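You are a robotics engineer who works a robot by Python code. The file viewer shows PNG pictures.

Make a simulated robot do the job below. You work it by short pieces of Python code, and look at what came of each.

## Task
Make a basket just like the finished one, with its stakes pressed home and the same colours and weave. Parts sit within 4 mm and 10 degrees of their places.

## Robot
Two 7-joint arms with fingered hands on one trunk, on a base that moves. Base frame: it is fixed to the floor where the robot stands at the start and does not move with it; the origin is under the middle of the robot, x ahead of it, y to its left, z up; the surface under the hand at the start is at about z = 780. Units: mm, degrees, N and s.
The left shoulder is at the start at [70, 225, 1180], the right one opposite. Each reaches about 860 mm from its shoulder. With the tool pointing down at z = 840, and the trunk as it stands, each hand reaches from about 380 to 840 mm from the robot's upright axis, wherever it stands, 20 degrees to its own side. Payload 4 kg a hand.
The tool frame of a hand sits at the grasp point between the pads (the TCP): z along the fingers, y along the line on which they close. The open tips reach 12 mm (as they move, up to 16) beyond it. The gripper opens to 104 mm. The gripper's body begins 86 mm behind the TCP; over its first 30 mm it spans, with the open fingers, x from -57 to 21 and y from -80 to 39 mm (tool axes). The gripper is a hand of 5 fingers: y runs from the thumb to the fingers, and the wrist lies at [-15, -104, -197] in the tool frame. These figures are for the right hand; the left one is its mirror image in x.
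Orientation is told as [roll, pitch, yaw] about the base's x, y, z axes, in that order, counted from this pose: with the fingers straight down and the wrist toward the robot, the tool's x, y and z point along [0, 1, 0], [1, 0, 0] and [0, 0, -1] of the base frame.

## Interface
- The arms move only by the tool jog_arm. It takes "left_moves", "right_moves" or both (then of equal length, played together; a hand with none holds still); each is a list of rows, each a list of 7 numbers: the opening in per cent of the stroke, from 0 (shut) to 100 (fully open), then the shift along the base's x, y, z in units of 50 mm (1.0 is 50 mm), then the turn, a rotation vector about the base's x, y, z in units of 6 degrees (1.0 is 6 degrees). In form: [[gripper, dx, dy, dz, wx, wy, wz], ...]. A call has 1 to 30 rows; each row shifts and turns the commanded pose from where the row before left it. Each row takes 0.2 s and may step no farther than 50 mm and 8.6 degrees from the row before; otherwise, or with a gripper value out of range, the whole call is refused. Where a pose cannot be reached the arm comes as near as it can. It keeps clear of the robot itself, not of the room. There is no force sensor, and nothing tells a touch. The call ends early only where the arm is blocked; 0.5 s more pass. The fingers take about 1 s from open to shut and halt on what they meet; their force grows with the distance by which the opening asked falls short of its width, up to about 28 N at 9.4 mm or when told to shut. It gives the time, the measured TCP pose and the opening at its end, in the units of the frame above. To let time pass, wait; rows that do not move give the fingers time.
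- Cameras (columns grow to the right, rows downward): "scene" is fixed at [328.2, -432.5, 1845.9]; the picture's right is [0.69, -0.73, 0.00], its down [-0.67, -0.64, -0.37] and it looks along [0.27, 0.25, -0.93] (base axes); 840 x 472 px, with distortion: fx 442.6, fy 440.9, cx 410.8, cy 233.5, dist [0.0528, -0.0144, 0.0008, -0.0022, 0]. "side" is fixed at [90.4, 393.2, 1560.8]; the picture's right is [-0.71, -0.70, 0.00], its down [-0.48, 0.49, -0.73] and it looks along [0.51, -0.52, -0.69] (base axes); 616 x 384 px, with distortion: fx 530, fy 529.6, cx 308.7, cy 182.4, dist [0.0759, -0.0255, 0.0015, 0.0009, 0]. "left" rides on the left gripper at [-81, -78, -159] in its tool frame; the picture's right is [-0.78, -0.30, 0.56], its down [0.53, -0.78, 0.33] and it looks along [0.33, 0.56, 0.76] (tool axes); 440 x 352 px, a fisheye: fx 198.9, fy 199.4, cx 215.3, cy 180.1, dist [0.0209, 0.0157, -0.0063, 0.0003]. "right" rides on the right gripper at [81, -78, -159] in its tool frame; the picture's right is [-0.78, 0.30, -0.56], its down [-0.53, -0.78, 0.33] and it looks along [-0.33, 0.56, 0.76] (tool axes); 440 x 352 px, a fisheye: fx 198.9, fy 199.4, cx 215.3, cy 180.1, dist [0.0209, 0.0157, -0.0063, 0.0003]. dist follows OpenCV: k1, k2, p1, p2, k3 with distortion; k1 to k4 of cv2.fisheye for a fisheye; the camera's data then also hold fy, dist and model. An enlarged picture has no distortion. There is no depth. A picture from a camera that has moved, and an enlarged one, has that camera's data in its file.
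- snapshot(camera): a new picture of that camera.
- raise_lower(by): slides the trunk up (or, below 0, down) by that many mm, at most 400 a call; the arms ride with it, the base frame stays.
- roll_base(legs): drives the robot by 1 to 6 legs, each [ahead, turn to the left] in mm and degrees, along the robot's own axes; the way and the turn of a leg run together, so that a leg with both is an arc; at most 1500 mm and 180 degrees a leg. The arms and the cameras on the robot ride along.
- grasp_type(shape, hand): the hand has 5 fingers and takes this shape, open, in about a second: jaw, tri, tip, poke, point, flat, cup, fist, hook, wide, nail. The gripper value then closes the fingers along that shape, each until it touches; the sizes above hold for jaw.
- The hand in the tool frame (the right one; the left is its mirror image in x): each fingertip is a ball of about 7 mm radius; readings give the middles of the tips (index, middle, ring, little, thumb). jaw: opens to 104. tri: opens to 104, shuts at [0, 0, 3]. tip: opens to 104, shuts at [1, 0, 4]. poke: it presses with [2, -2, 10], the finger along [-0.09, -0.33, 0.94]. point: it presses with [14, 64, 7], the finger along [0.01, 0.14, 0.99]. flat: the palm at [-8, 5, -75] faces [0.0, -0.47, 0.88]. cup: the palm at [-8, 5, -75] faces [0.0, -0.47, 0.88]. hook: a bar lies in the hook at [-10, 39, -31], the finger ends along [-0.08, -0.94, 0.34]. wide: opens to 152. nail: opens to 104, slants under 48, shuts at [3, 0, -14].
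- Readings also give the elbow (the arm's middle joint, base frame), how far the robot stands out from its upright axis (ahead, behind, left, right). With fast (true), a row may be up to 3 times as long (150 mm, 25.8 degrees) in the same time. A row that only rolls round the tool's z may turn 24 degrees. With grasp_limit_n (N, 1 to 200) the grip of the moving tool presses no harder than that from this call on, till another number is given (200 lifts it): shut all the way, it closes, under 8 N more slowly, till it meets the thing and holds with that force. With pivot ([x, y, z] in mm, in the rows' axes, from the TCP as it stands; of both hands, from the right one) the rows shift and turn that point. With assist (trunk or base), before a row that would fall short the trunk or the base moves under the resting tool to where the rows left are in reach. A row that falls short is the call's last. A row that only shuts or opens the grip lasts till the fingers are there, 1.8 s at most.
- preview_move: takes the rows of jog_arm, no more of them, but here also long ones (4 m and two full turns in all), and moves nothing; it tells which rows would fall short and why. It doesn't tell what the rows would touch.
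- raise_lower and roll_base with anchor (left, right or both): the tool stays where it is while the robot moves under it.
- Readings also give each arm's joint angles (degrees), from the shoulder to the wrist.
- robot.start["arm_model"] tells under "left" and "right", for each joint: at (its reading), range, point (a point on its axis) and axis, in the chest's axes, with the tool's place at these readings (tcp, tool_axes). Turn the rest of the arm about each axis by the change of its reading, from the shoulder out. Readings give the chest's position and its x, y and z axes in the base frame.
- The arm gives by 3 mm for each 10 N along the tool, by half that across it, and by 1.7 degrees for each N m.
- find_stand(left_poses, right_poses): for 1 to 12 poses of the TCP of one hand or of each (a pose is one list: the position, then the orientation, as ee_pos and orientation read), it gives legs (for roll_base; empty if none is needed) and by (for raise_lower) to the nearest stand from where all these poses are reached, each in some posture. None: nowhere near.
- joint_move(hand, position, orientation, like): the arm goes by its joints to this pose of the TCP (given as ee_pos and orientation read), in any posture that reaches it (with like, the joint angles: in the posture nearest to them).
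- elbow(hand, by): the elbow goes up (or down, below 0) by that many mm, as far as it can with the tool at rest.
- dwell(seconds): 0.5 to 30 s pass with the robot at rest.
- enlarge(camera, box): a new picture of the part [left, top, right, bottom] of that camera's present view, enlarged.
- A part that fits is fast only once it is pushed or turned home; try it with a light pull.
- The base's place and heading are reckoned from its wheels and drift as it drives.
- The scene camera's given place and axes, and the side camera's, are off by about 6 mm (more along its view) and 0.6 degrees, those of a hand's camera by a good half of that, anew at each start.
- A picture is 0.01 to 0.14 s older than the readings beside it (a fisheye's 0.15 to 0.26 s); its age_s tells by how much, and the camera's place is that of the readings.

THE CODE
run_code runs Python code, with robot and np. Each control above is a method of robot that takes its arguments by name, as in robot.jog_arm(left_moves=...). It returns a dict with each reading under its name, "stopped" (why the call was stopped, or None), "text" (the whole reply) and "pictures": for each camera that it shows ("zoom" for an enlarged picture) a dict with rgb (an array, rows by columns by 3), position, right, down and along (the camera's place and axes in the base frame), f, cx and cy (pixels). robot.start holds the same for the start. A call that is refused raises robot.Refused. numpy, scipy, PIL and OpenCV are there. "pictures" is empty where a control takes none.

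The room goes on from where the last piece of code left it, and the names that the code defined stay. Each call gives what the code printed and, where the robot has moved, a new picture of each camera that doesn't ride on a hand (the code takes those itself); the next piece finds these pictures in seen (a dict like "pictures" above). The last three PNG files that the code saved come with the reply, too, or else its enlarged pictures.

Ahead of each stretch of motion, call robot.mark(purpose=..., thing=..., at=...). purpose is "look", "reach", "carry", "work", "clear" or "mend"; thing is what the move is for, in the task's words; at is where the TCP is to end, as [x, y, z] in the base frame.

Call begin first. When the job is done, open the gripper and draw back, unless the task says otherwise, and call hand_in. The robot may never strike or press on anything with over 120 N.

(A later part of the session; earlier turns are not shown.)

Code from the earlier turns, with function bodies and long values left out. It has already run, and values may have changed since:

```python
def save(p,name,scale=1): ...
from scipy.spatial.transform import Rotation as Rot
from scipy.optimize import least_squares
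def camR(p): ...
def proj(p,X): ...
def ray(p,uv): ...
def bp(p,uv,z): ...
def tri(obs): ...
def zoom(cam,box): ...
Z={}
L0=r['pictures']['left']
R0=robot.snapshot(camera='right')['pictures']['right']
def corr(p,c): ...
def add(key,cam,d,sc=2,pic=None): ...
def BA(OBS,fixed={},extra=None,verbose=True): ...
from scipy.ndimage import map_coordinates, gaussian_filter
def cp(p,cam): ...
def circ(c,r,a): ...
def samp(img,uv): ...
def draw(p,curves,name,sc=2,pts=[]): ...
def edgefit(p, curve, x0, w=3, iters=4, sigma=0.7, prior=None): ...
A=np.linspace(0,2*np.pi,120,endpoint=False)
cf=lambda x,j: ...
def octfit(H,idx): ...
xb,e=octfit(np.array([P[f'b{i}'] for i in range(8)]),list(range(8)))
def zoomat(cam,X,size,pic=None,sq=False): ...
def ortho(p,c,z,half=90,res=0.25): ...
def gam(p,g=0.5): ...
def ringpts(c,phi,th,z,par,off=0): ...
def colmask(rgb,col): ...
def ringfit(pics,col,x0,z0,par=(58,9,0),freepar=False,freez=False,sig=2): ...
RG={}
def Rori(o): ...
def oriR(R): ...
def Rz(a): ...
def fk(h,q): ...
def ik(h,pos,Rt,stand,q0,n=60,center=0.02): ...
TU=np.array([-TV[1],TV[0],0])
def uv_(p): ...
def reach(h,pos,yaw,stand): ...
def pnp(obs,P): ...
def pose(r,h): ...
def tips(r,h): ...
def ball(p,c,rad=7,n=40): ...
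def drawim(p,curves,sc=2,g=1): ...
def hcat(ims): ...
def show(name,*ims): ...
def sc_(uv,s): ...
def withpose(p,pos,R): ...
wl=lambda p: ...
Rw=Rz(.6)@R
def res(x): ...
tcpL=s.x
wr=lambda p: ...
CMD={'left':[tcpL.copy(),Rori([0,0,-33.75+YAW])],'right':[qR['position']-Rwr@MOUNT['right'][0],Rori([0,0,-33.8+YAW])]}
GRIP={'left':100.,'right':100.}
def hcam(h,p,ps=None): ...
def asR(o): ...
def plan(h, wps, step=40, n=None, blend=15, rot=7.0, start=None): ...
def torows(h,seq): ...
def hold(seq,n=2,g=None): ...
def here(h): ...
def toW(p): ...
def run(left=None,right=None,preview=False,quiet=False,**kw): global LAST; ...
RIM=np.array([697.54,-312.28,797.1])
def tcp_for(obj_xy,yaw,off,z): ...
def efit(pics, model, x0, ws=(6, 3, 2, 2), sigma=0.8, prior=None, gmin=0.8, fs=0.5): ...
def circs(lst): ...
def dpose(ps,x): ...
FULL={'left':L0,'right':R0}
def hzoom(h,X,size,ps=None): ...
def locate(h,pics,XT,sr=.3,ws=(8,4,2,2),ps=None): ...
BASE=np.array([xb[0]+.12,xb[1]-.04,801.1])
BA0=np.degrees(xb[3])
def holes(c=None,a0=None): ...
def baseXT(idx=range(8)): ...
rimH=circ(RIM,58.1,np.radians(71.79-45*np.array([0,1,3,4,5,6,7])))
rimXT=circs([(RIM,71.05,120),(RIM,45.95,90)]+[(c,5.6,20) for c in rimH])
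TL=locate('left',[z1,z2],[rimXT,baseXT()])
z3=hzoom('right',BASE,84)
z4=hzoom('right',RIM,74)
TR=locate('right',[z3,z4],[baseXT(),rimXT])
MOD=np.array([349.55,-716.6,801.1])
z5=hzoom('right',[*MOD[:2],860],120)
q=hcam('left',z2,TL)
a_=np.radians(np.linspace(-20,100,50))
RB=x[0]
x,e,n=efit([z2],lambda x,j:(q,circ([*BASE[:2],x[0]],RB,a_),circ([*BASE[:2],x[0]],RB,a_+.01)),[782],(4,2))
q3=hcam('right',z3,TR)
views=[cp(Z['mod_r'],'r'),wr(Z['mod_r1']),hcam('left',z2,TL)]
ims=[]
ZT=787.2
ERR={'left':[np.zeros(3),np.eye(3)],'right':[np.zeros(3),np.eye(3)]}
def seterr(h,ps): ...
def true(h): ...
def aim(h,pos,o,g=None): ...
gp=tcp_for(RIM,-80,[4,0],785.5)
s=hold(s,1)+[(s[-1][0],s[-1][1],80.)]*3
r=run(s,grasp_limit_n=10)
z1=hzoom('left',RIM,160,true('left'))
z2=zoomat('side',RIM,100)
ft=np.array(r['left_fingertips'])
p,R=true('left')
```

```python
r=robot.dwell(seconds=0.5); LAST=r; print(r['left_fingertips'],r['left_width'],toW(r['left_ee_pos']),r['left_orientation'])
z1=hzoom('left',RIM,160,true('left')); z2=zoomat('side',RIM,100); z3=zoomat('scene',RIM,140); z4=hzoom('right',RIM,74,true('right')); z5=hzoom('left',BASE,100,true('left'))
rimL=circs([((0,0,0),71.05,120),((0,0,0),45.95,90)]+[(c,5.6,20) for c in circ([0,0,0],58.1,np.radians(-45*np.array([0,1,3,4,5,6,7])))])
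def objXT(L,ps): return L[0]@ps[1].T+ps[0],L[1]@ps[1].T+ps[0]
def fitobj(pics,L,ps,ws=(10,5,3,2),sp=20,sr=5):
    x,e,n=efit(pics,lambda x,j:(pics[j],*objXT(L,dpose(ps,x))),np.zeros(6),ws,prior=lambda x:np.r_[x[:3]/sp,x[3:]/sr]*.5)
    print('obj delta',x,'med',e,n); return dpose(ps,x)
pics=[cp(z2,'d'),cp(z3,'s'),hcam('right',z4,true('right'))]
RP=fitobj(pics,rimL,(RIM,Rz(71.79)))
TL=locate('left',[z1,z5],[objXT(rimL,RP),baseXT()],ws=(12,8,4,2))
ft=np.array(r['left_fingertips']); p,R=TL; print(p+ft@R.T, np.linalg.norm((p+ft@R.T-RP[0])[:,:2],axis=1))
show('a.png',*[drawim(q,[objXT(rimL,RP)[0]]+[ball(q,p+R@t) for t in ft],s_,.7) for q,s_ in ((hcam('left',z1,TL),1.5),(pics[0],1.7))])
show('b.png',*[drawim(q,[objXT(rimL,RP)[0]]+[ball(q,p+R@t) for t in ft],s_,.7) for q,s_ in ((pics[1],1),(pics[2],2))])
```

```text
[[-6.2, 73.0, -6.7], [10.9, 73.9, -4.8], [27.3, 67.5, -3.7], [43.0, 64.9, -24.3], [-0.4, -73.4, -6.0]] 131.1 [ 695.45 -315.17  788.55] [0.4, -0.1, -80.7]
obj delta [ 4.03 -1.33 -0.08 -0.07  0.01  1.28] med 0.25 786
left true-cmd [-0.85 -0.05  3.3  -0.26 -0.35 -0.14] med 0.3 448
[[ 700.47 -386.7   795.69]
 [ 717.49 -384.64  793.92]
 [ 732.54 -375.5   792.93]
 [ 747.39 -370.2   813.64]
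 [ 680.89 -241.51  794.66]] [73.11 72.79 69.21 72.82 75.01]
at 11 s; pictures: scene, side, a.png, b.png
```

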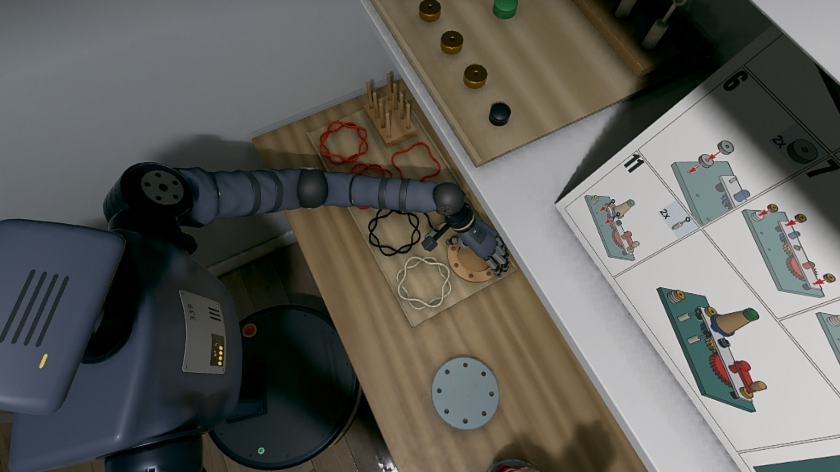

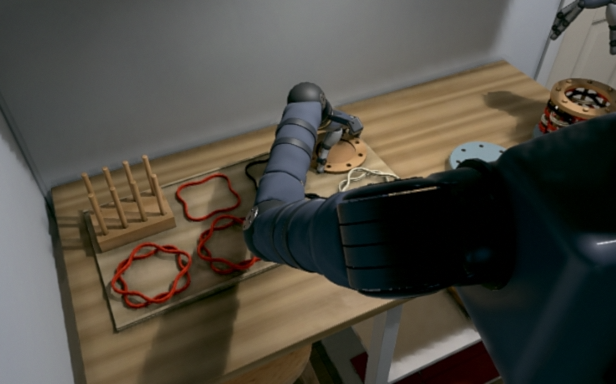

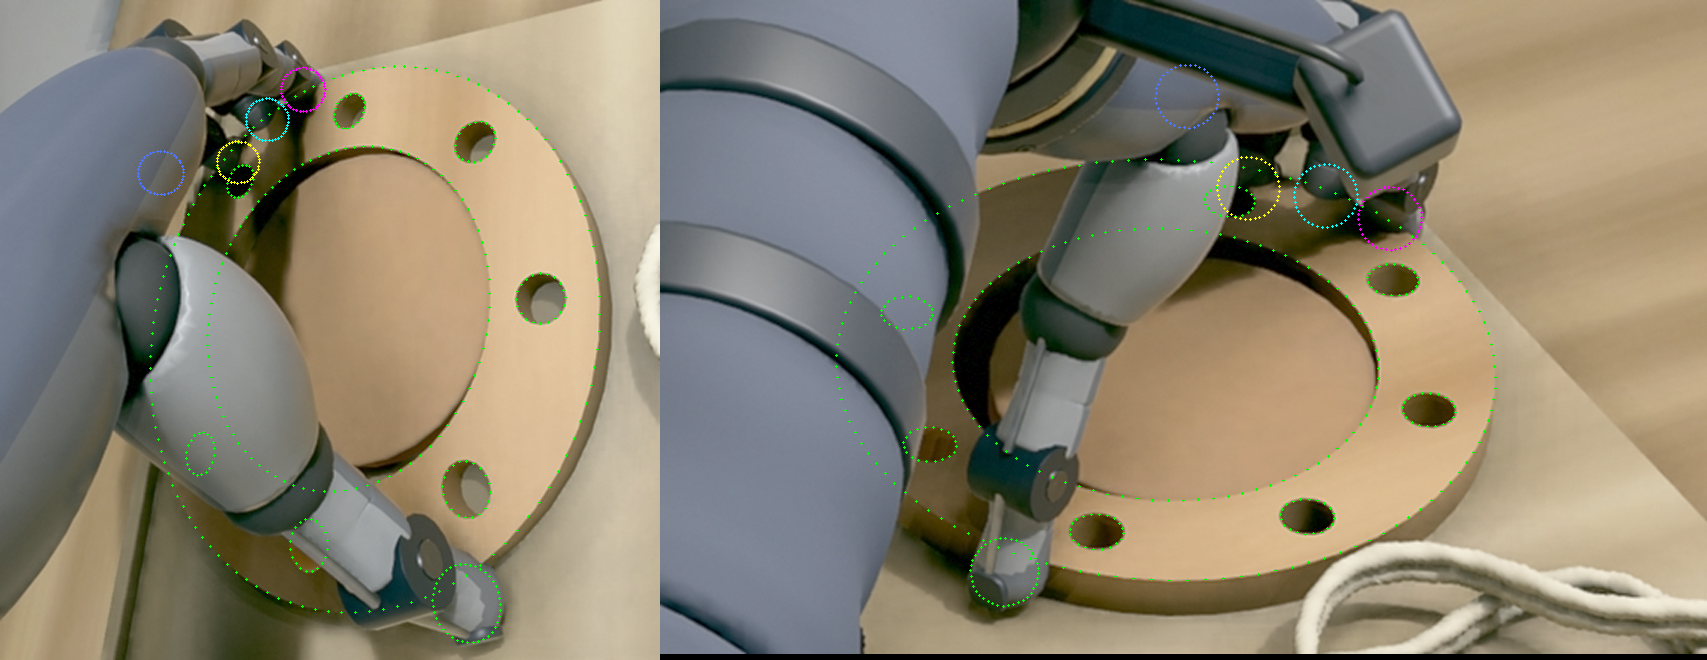

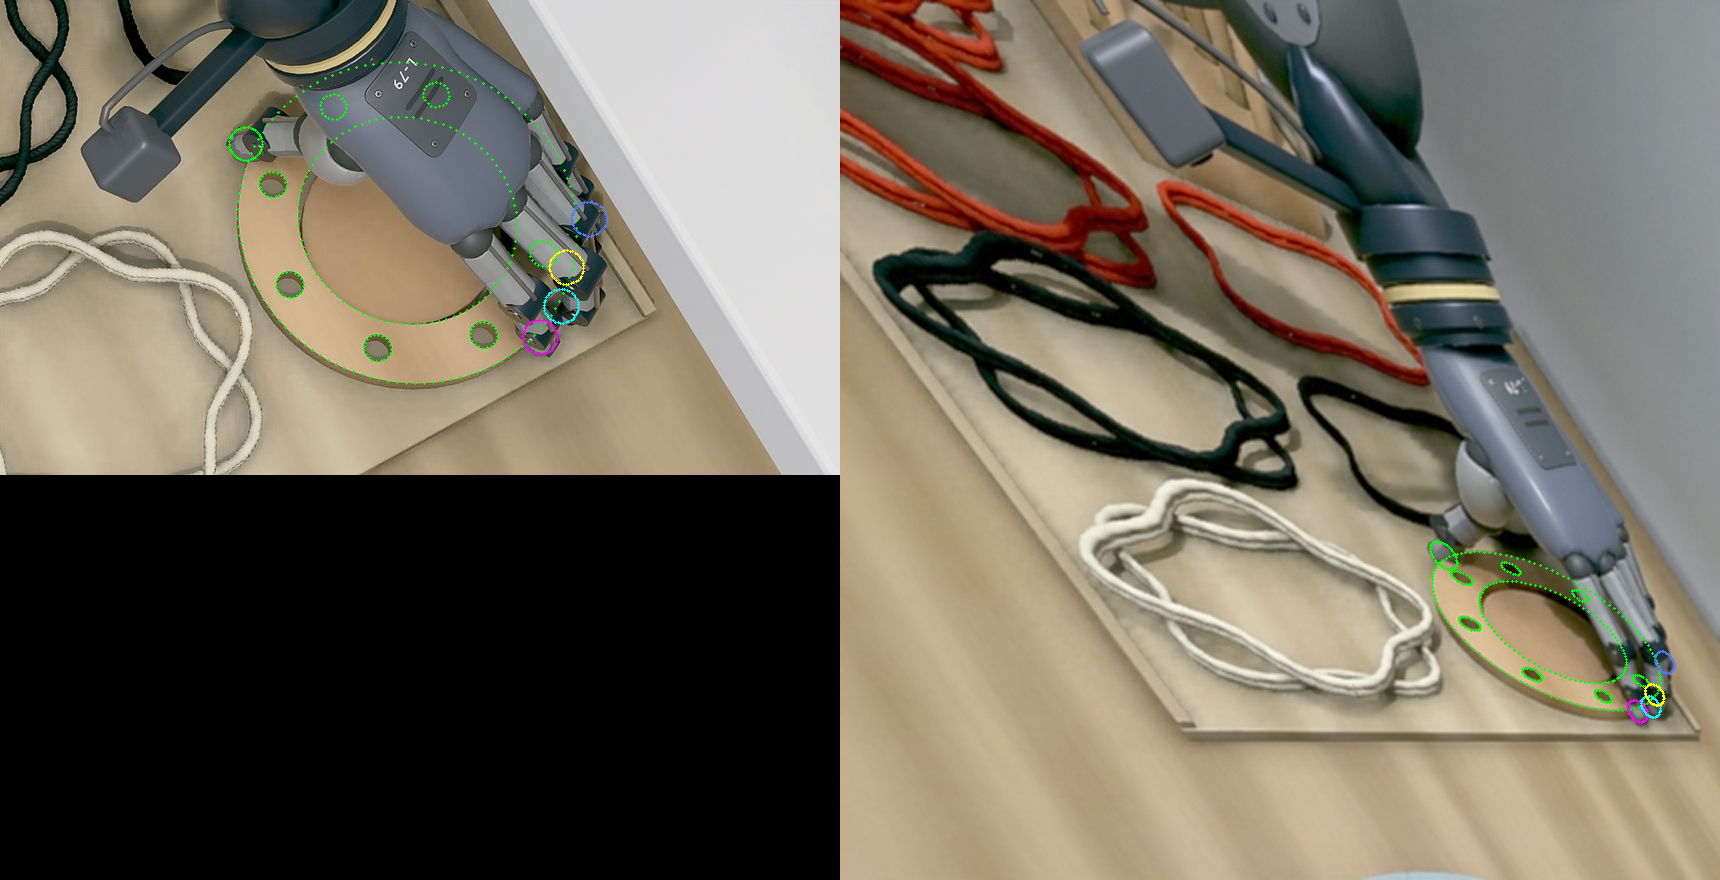

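```python
def rel(ps,obj): return ps[1].T@(obj[0]-ps[0]),ps[1].T@obj[1]
def absp(ps,o): return ps[0]+ps[1]@o[0],ps[1]@o[1]
HELD=rel(TL,RP); print(HELD[0])
robot.mark(purpose='carry',thing='rim',at=list(CMD['left'][0]+[0,0,28]))
s=plan('left',[(CMD['left'][0]+[0,0,28],None,None)],n=4)
r=run(hold(s,1)); print(r['left_fingertips'])
O=absp(true('left'),HELD)
z1=hzoom('left',O[0],160,true('left')); z2=zoomat('side',O[0],100); z3=zoomat('scene',O[0],140); z4=hzoom('right',O[0],74,true('right')); z5=hzoom('left',BASE,100,true('left'))
pics=[cp(z2,'d'),cp(z3,'s'),hcam('right',z4,true('right'))]
RP=fitobj(pics,rimL,O)
TL=locate('left',[z1,z5],[objXT(rimL,RP),baseXT()],ws=(12,8,4,2),ps=true('left'))
HELD=rel(TL,RP); print(HELD[0],RP[0],Rot.from_matrix(RP[1]).as_euler('xyz',degrees=True))
show('a.png',*[drawim(q,[objXT(rimL,RP)[0]],s_,.7) for q,s_ in ((hcam('left',z1,TL),1.5),(pics[0],1.7))])
```

```text
[ 7.53  1.2  -8.11]
left rows 5 t 12.4 cmd [ 694.87 -313.69  813.55] read-cmd [ 0.68 -0.78  0.1 ] ori [0.3, 0.2, -80.7] w 122.6 elbow [515.0, 41.0, 966.2] q [44.1, 19.0, -34.6, 71.2, 51.1, -67.4, -24.2]
[[-6.6, 68.7, -3.5], [10.5, 67.8, -1.0], [27.7, 68.0, -4.5], [43.0, 64.9, -24.3], [-0.4, -67.7, -3.4]]
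obj delta [ 1.29 -0.28  1.25  1.82 -1.84  0.83] med 0.9 345
left true-cmd [ 1.51 -2.93 -2.54  0.24  0.19 -0.48] med 0.47 288
[  7.73  -1.57 -11.91] [ 702.51 -313.13  822.86] [-0.81 -2.14 73.97]
at 12 s; pictures: scene, side, a.png
```

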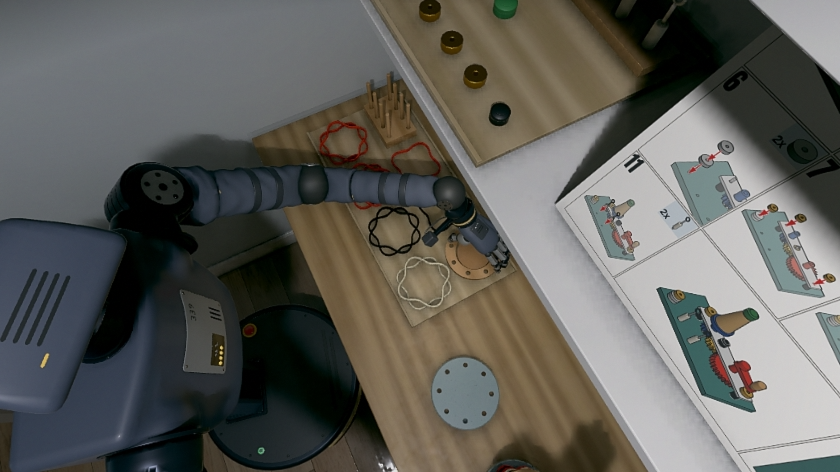

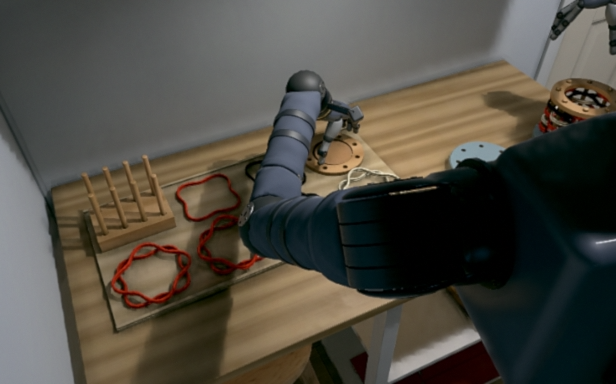

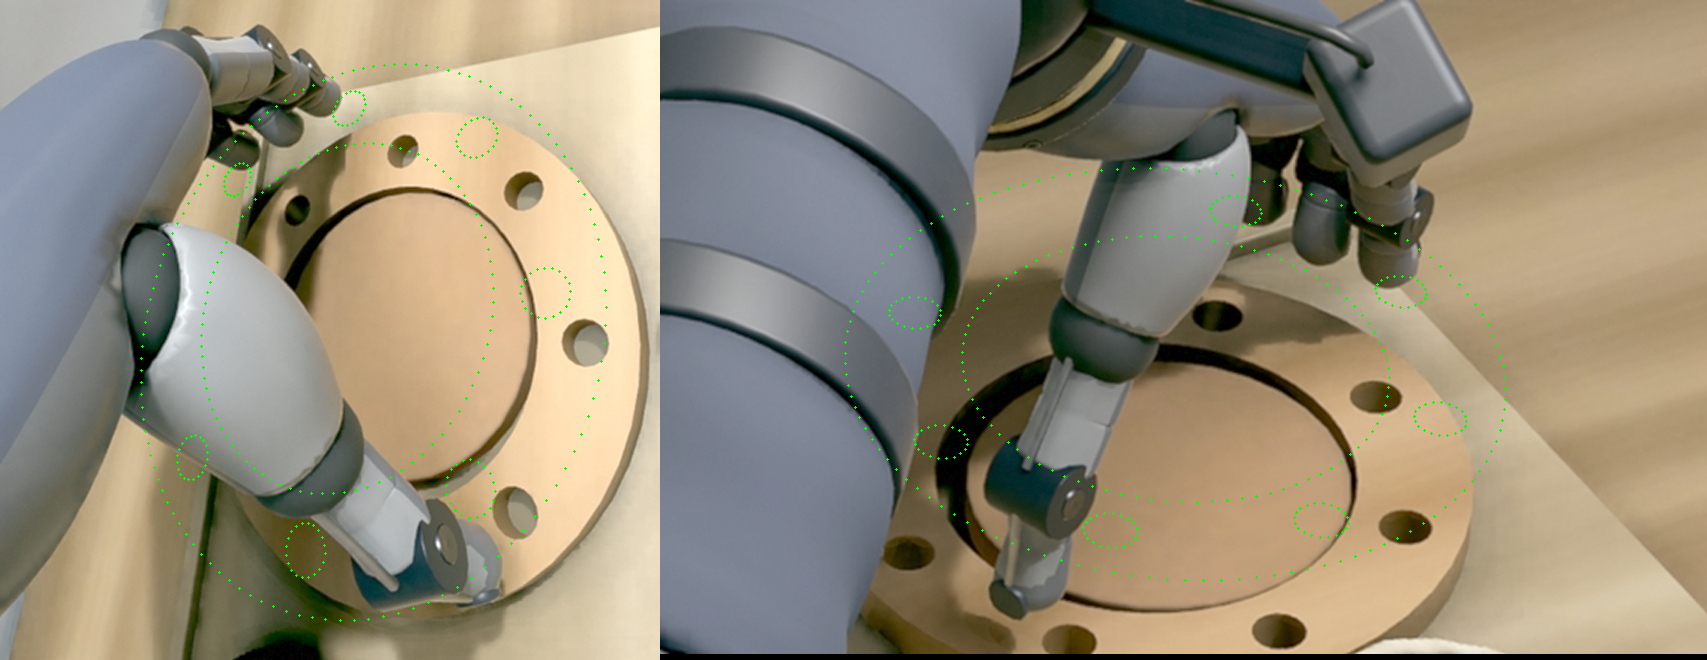

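```python
RP=fitobj(pics,rimL,(RIM+[4,-1.3,0],Rz(73.07)))
print(RP[0],Rot.from_matrix(RP[1]).as_euler('xyz',degrees=True))
TL=locate('left',[z1,z5],[objXT(rimL,RP),baseXT()],ws=(12,8,4,2))
seterr('left',TL)
pp=pics[:2]+[hcam('left',z1,TL)]
x,e,n=efit(pp,lambda x,j:(pp[j],*circs([([x[0],x[1],x[2]],42,120)])),[697,-315.5,794],(4,3,2)); print('disc',x,e,n)
show('a.png',*[drawim(q,[objXT(rimL,RP)[0],circ(x,42,A)],s_,.7) for q,s_ in ((hcam('left',z1,TL),1.5),(pics[1],1.3))])
```

```text
obj delta [-0.64  0.33 -0.14 -0.82 -0.34  0.94] med 0.87 404
[ 700.9  -313.25  796.96] [-0.56  0.69 74.  ]
left true-cmd [-0.08 -0.66 -1.88 -0.03  0.16 -0.36] med 0.39 301
disc [ 695.94 -316.7   793.52] 0.85 79
at 12 s; pictures: a.png
```

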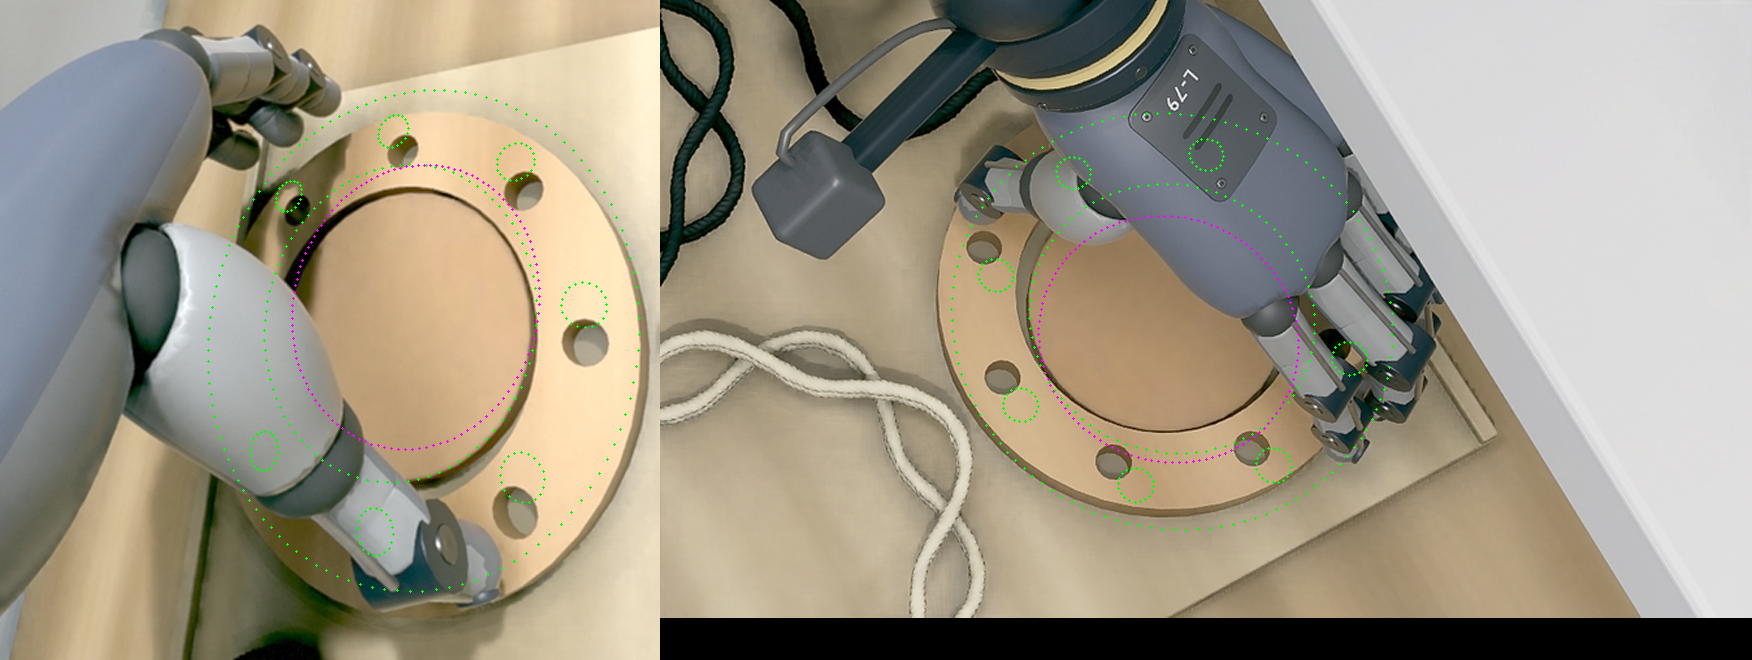

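```python
print(bp(pics[1],sc_([(1002-660,377),(1113-660,463),(1251-660,448),(984-660,247)],1.3),797.1))
Hn=bp(pics[1],sc_([(1251-660,448),(1113-660,463),(1002-660,377),(984-660,247)],1.3),797.1); xo,e=octfit(Hn,[4,5,6,7]); print(xo,np.degrees(xo[3]),e)
RP=fitobj(pics,rimL,(np.r_[xo[:2],797.1],Rz(np.degrees(xo[3]))))
print(RP[0],Rot.from_matrix(RP[1]).as_euler('xyz',degrees=True))
TL=locate('left',[z1,z5],[objXT(rimL,RP),baseXT()],ws=(12,8,4,2))
seterr('left',TL)
pp=pics[:2]+[hcam('left',z1,TL)]
x,e,n=efit(pp,lambda x,j:(pp[j],*circs([([x[0],x[1],x[2]],42,120)])),[RP[0][0]-2,RP[0][1]-3,794],(6,3,2)); print('disc',x,e,n); DISC=x
print('rim in tool',rel(TL,RP)[0])
show('a.png',*[drawim(q,[objXT(rimL,RP)[0],circ(x,42,A)],s_,.7) for q,s_ in ((hcam('left',z1,TL),1.5),(pics[1],1.3))])
z6=zoomat('side',RP[0],100); z7=hzoom('left',RP[0]+[5,-66,0],74,TL)
show('b.png',drawim(cp(z6,'d'),[],1.7,.7),drawim(z7,[],1.5,.6))
```

```text
[[ 647.81 -287.01  797.1 ]
 [ 650.56 -331.59  797.1 ]
 [ 684.54 -360.32  797.1 ]
 [ 677.07 -253.46  797.1 ]]
[ 702.86 -305.46   58.1     1.25] 71.48394881835627 0.29338491100861575
obj delta [ 0.04  0.19 -0.04 -0.01 -0.08  0.1 ] med 0.32 808
[ 702.9  -305.27  797.06] [-0.08 -0.02 71.58]
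left true-cmd [-0.44  1.45  0.67 -0.01 -0.24 -0.09] med 0.25 466
disc [ 700.97 -307.91  794.  ] 0.46 250
rim in tool [ 9.44 -5.35 17.24]
at 12 s; pictures: a.png, b.png
```

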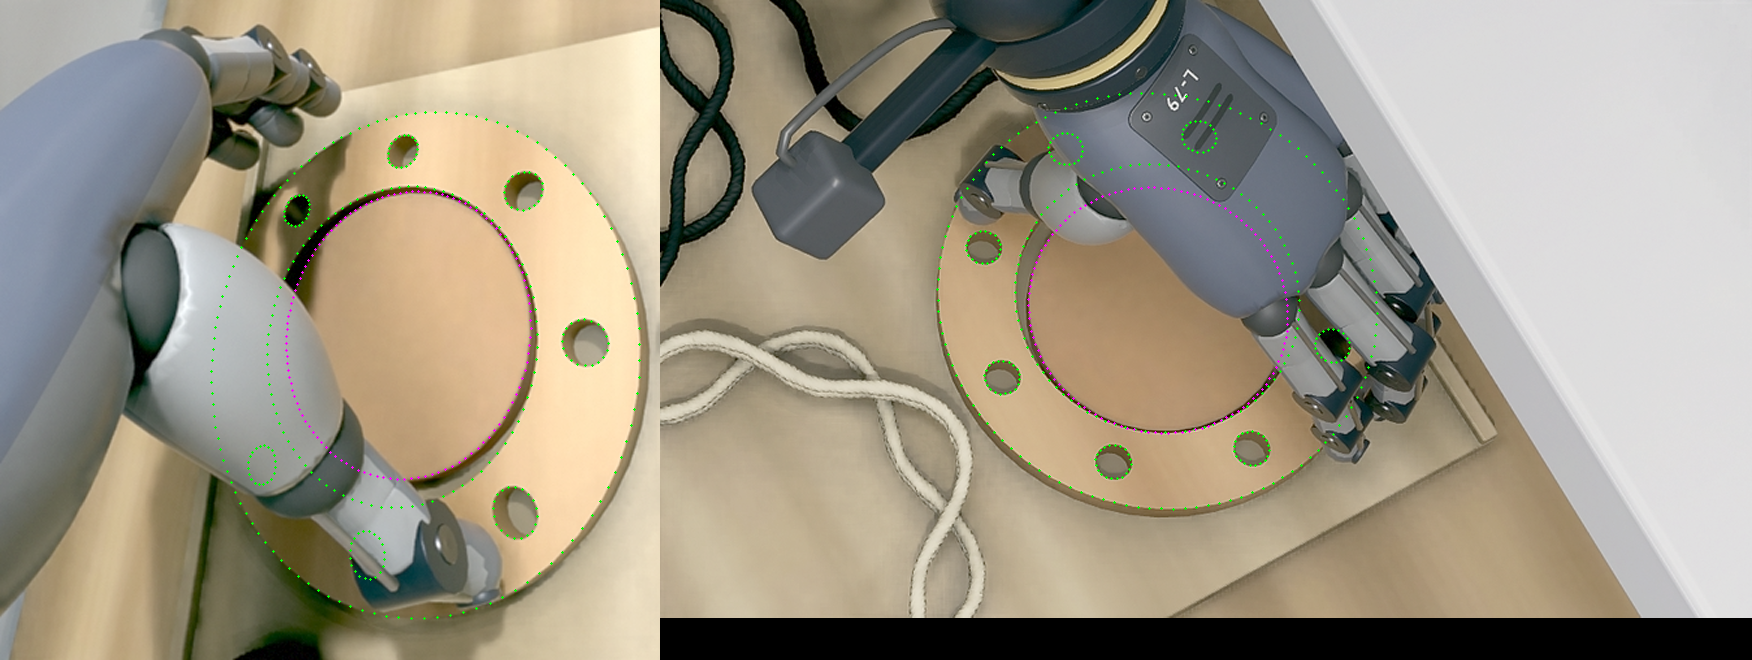

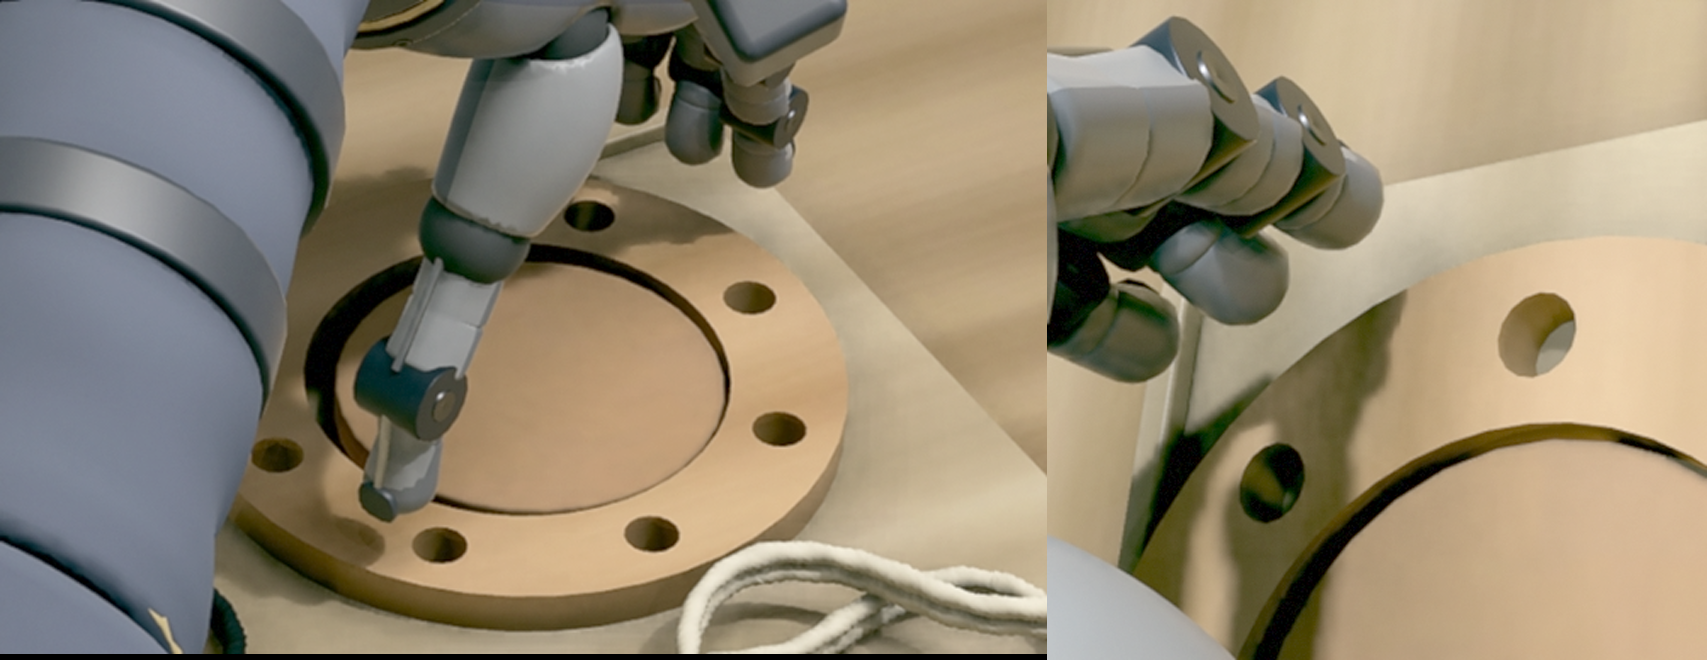

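```python
RIM=RP[0].copy(); RIMA=71.58
gp=tcp_for(RIM,-85.9,[2.5,0],789.4)
robot.mark(purpose='mend',thing='rim',at=list(gp))
s=plan('left',[aim('left',gp+[0,0,22],-85.9,93)],n=2)
s+=plan('left',[aim('left',gp,-85.9,93)],n=3,start=s[-1])
s=hold(s,1)+[(s[-1][0],s[-1][1],77.)]*4
r=run(s,grasp_limit_n=16); print(r['left_fingertips'])
def rimcheck(O,name='a.png'):
    z1=hzoom('left',O[0],160,true('left')); z2=zoomat('side',O[0],100); z3=zoomat('scene',O[0],140); z4=hzoom('right',O[0],74,true('right')); z5=hzoom('left',BASE,100,true('left'))
    pics=[cp(z2,'d'),cp(z3,'s'),hcam('right',z4,true('right'))]
    RP=fitobj(pics,rimL,O,ws=(14,8,4,2))
    TL=locate('left',[z1,z5],[objXT(rimL,RP),baseXT()],ws=(12,8,4,2))
    ft=np.array(LAST['left_fingertips']); p,R=TL; W_=p+ft@R.T; print('tips z',W_[:,2],'r',np.linalg.norm((W_-RP[0])[:,:2],axis=1))
    print('in tool',rel(TL,RP)[0],'world',RP[0],Rot.from_matrix(RP[1]).as_euler('xyz',degrees=True))
    show(name,*[drawim(q,[objXT(rimL,RP)[0]],s_,.7) for q,s_ in ((hcam('left',z1,TL),1.5),(pics[0],1.7))])
    return RP,TL
RP,TL=rimcheck(RP)
```

```text
left rows 10 t 15.4 cmd [ 700.84 -306.9   788.73] read-cmd [-0.67 -0.72  1.72] ori [-0.1, 0.3, -86.4] w 131.9 elbow [517.7, 39.3, 967.1] q [44.5, 18.4, -34.5, 64.8, 56.3, -65.9, -34.9]
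[[-5.7, 72.5, -6.1], [10.8, 74.0, -6.0], [27.7, 68.0, -4.5], [43.6, 65.0, -24.5], [-1.6, -72.6, -5.7]]
obj delta [ 1.39 -2.22  0.02 -0.    0.06 -0.13] med 0.25 810
left true-cmd [-1.5   0.93  1.9   0.09 -0.19  0.54] med 0.3 447
tips z [796.6  796.49 794.99 814.98 796.46] r [71.37 72.35 69.95 74.11 74.78]
in tool [ 4.8   1.9  -6.47] world [ 704.29 -307.48  797.09] [-0.02  0.01 71.45]
at 15 s; pictures: scene, side, a.png
```

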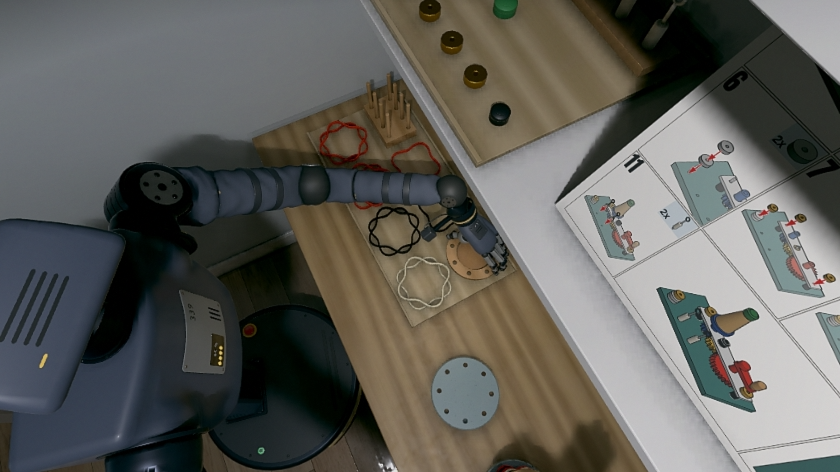

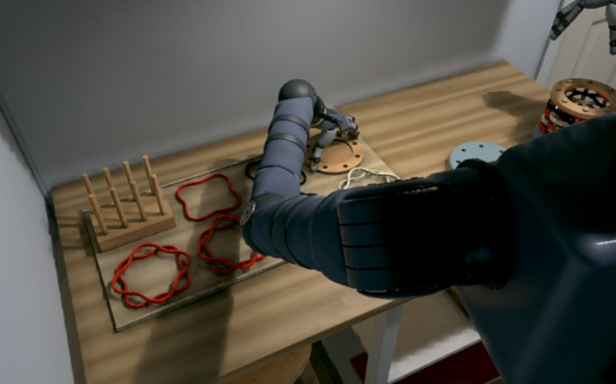

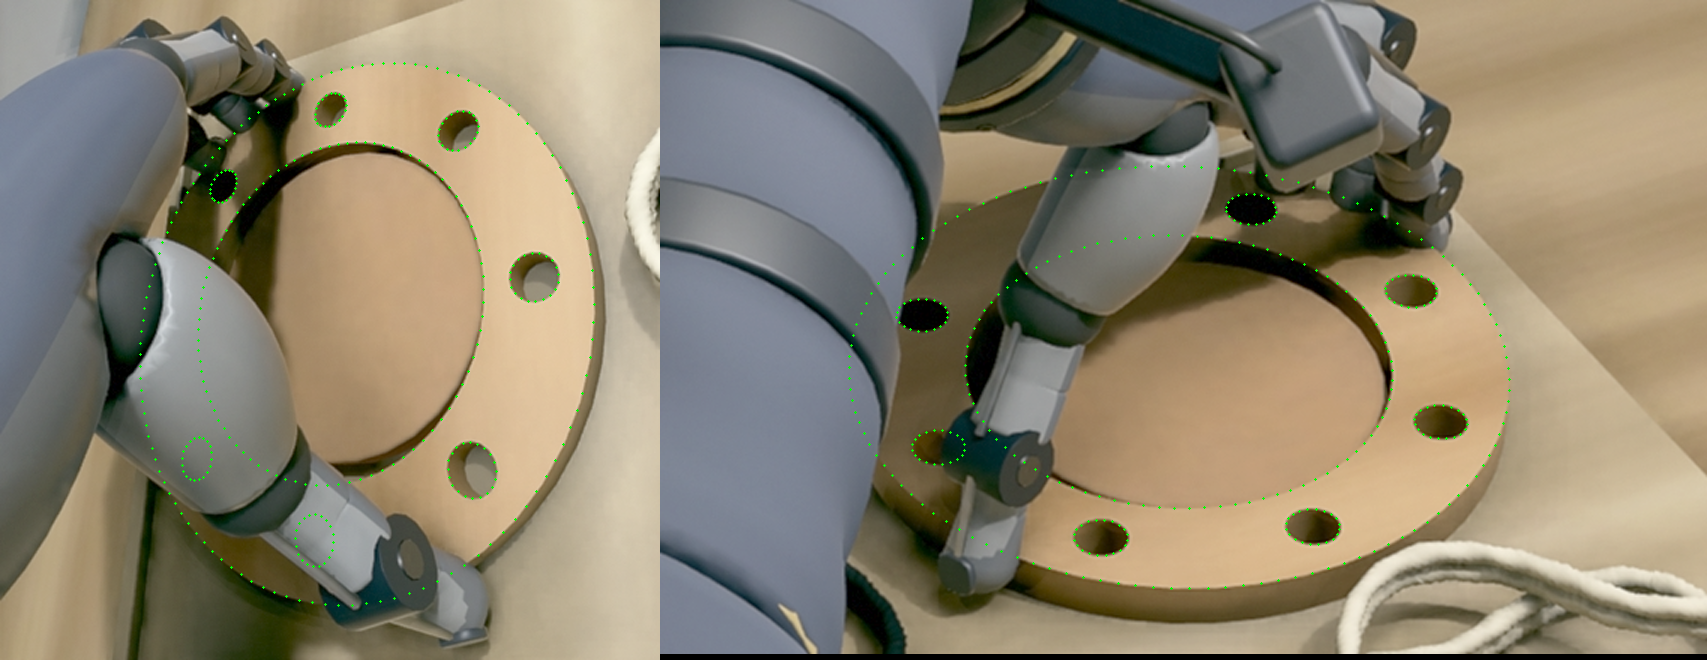

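```python
HELD=rel(TL,RP)
p0,R0_=CMD['left']
robot.mark(purpose='carry',thing='rim',at=list(p0+[0,0,16]))
s=[(p0+[0,0,dz],R0_,77.) for dz in (2,5,10,16,16)]
r=run(s); print(r['left_fingertips'])
RP,TL=rimcheck(absp(true('left'),HELD))
```

```text
left rows 5 t 16.9 cmd [ 700.84 -306.9   804.73] read-cmd [ 0.14 -1.21  0.92] ori [0.0, 0.4, -86.6] w 107.3 elbow [522.7, 37.7, 970.6] q [45.5, 19.0, -34.4, 66.5, 56.3, -67.9, -33.6]
[[-6.1, 56.4, 1.7], [10.5, 61.2, 1.5], [26.8, 62.6, -1.6], [43.1, 64.0, -23.8], [-0.2, -49.5, 2.2]]
obj delta [ 0.53 -3.69 -2.72  0.96 -0.14 -0.28] med 0.85 343
left true-cmd [-0.6  -0.82 -1.52  0.21  0.27 -0.17] med 0.47 286
tips z [801.3  801.33 804.29 826.34 801.23] r [54.27 58.06 63.01 71.61 53.16]
in tool [ 5.34  3.33 -6.01] world [ 705.86 -310.69  809.15] [ 0.09 -0.87 70.54]
at 17 s; pictures: scene, side, a.png
```

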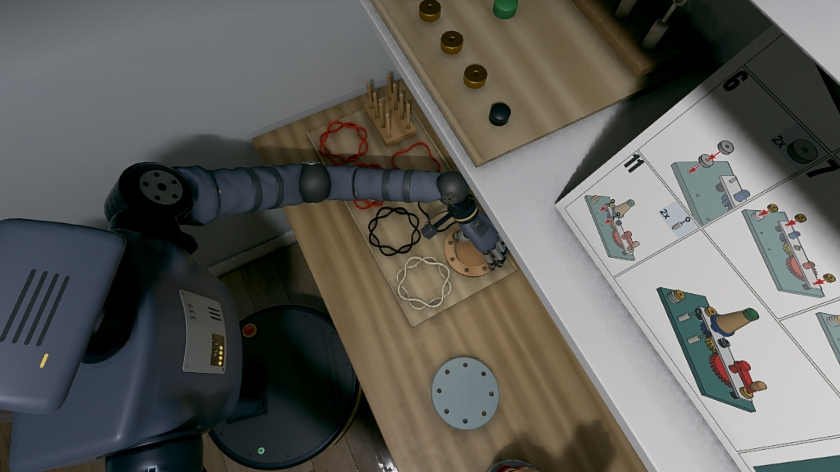

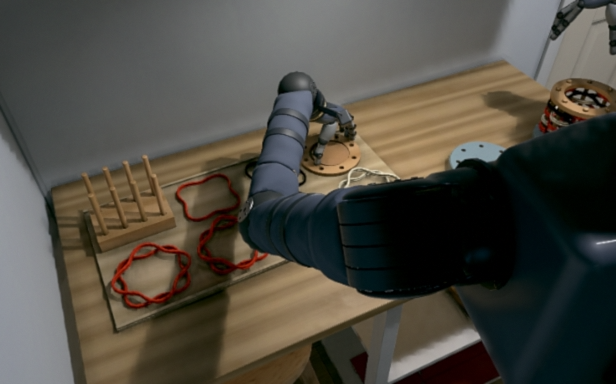

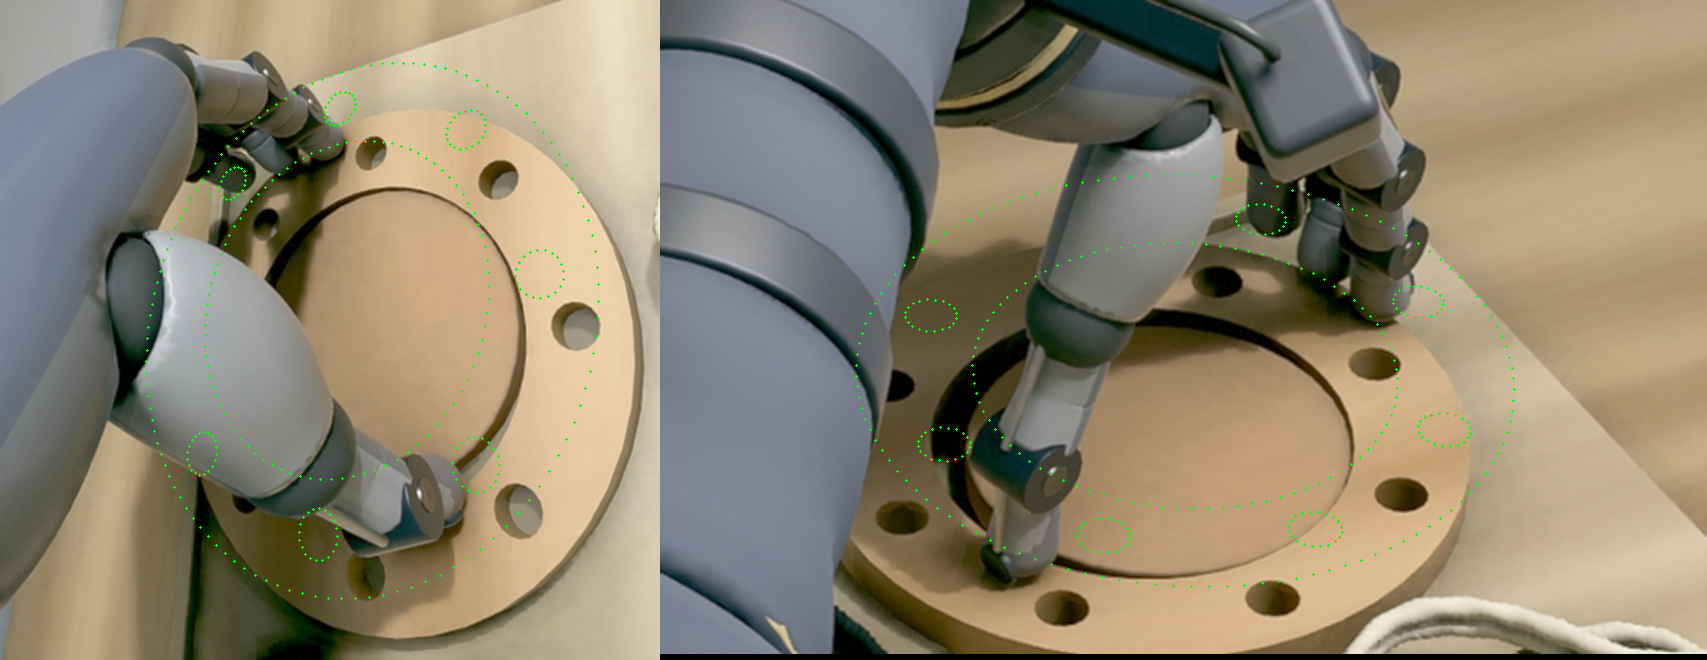

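```python
z3=zoomat('scene',RIM+[10,30,0],170); z2=zoomat('side',RIM+[10,20,0],130)
show('a.png',drawim(cp(z3,'s'),[],1.2),drawim(cp(z2,'d'),[],1.4))
RP,TL=rimcheck((np.array([704.5,-297,797.1]),Rz(71.5)),'b.png')
X,e=tri([(wl(Z['f4']),sc_((283,228),2)),(cp(Z['f5'],'d'),sc_((452,238),1.5))]); print('thumb joint in tool, wide open',Rw.T@(X-tcpL),e)
for k in ('Ks',):
    zz=zoomat('scene',[*RG[k][:2],795],140); print(k,RG[k],ringfit([cp(zz,'s')],k[0],RG[k],ZT,par=(58,9.2,0)))
```

```text
obj delta [ 2.02 -1.26 -0.01 -0.   -0.05 -0.48] med 0.24 846
left true-cmd [-0.49  1.32  2.05  0.36 -0.22  0.03] med 0.25 478
tips z [804.71 804.88 807.97 830.17 804.9 ] r [64.52 68.15 72.31 79.8  43.21]
in tool [ 6.69 -6.79  9.74] world [ 706.52 -298.26  797.09] [-0.04 -0.01 71.02]
thumb joint in tool, wide open [  0.09 -65.28 -25.94] [0.5123724569305406, 0.5123724569302566]
Ks [ 743.14 -167.94   26.83] (array([ 744.18, -166.88,   29.16]), np.float64(-1.0765231857877318))
at 17 s; pictures: a.png, b.png
```

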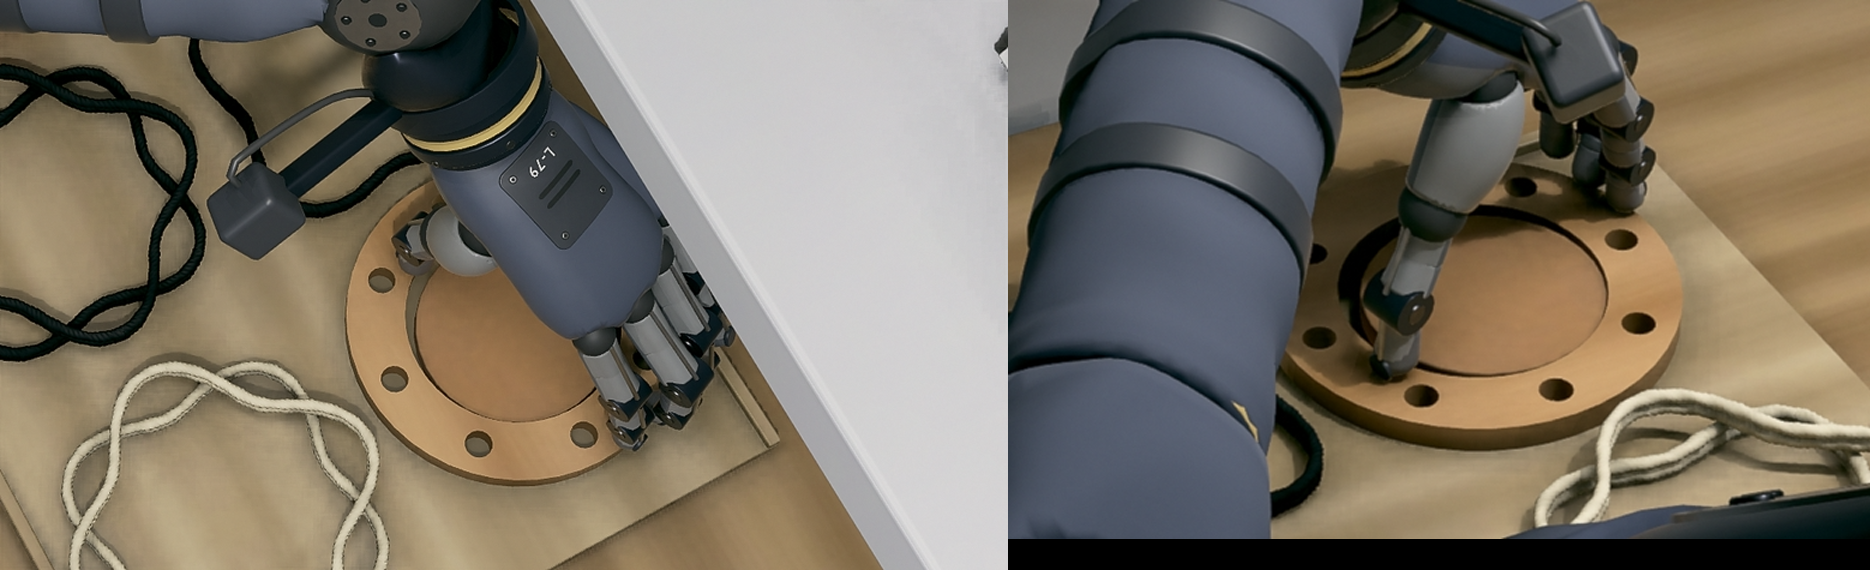

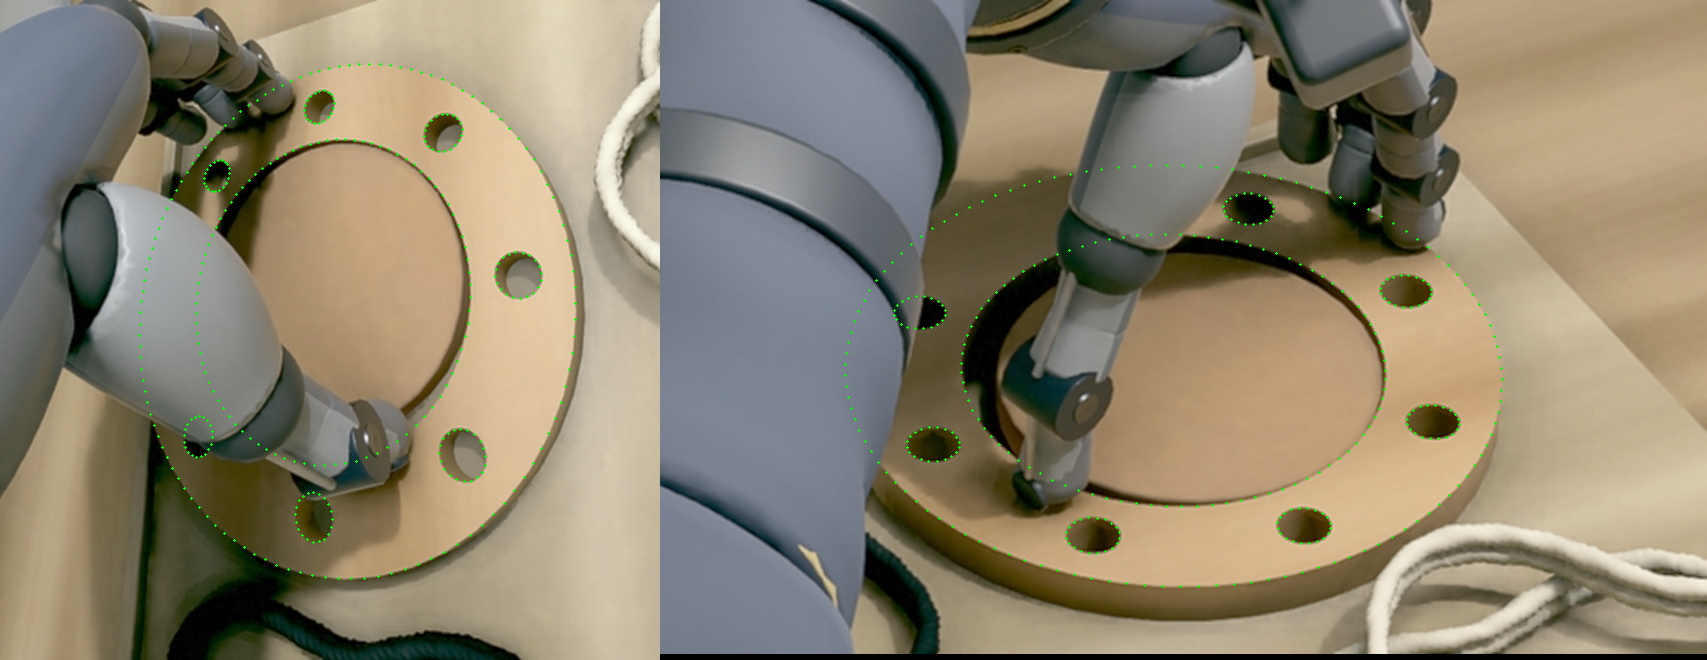

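```python
RIM=RP[0].copy(); RIMA=71.02
robot.mark(purpose='mend',thing='rim',at=[710,-355,835])
p0,R0_=CMD['left']; ERR['left'][0][2]=0.7
s=plan('left',[(p0+[0,0,14],None,None),(p0+[1,-20,28],None,None)],n=3)
r=run(s)
r=robot.grasp_type(shape='nail',hand='left'); GRIP['left']=100.; print(r['left_fingertips'],r['left_width'])
az=RIMA+22.5-180
hp=RIM+Rz(az)@[56,0,0]; hp[2]=825
s=plan('left',[aim('left',hp,az,37)],n=4)
r=run(hold(s,2),grasp_limit_n=14); print(r['left_fingertips'])
p,R=true('left'); ft=np.array(r['left_fingertips'])
z1=hzoom('left',p+R@[0,0,-8],74,true('left')); z2=zoomat('side',p+[0,0,10],100); z4=hzoom('right',p,60,true('right'))
show('a.png',*[drawim(q,[ball(q,p+R@t) for t in ft],s_,.6) for q,s_ in ((hcam('left',z1,true('left')),1.8),(cp(z2,'d'),1.7))])
show('b.png',drawim(z4,[],2,.7))
```

```text
left rows 3 t 18.2 cmd [ 701.84 -326.9   832.73] read-cmd [-0.28 -0.41  0.72] ori [-0.1, 0.3, -86.6] w 116.6 elbow [527.4, 23.4, 985.2] q [49.0, 17.1, -34.7, 65.5, 55.8, -70.0, -31.7]
[[0.7, 58.3, 2.2], [8.9, -3.0, -44.8], [25.5, -7.3, -49.9], [37.0, -8.5, -56.9], [-0.3, -58.8, 2.2]] 104.1
left rows 6 t 20.8 cmd [ 710.4  -355.61  824.3 ] read-cmd [-0.95 -1.23  0.45] ori [-0.2, 0.1, -86.9] w 40.3 elbow [523.8, -11.1, 998.6] q [53.0, 11.9, -35.5, 54.7, 55.7, -66.9, -35.8]
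[[-2.9, 26.7, -14.5], [9.1, -3.4, -47.4], [24.7, -7.6, -56.3], [35.8, -8.1, -62.7], [-1.1, -27.6, -14.4]]
at 21 s; pictures: scene, side, a.png, b.png
```

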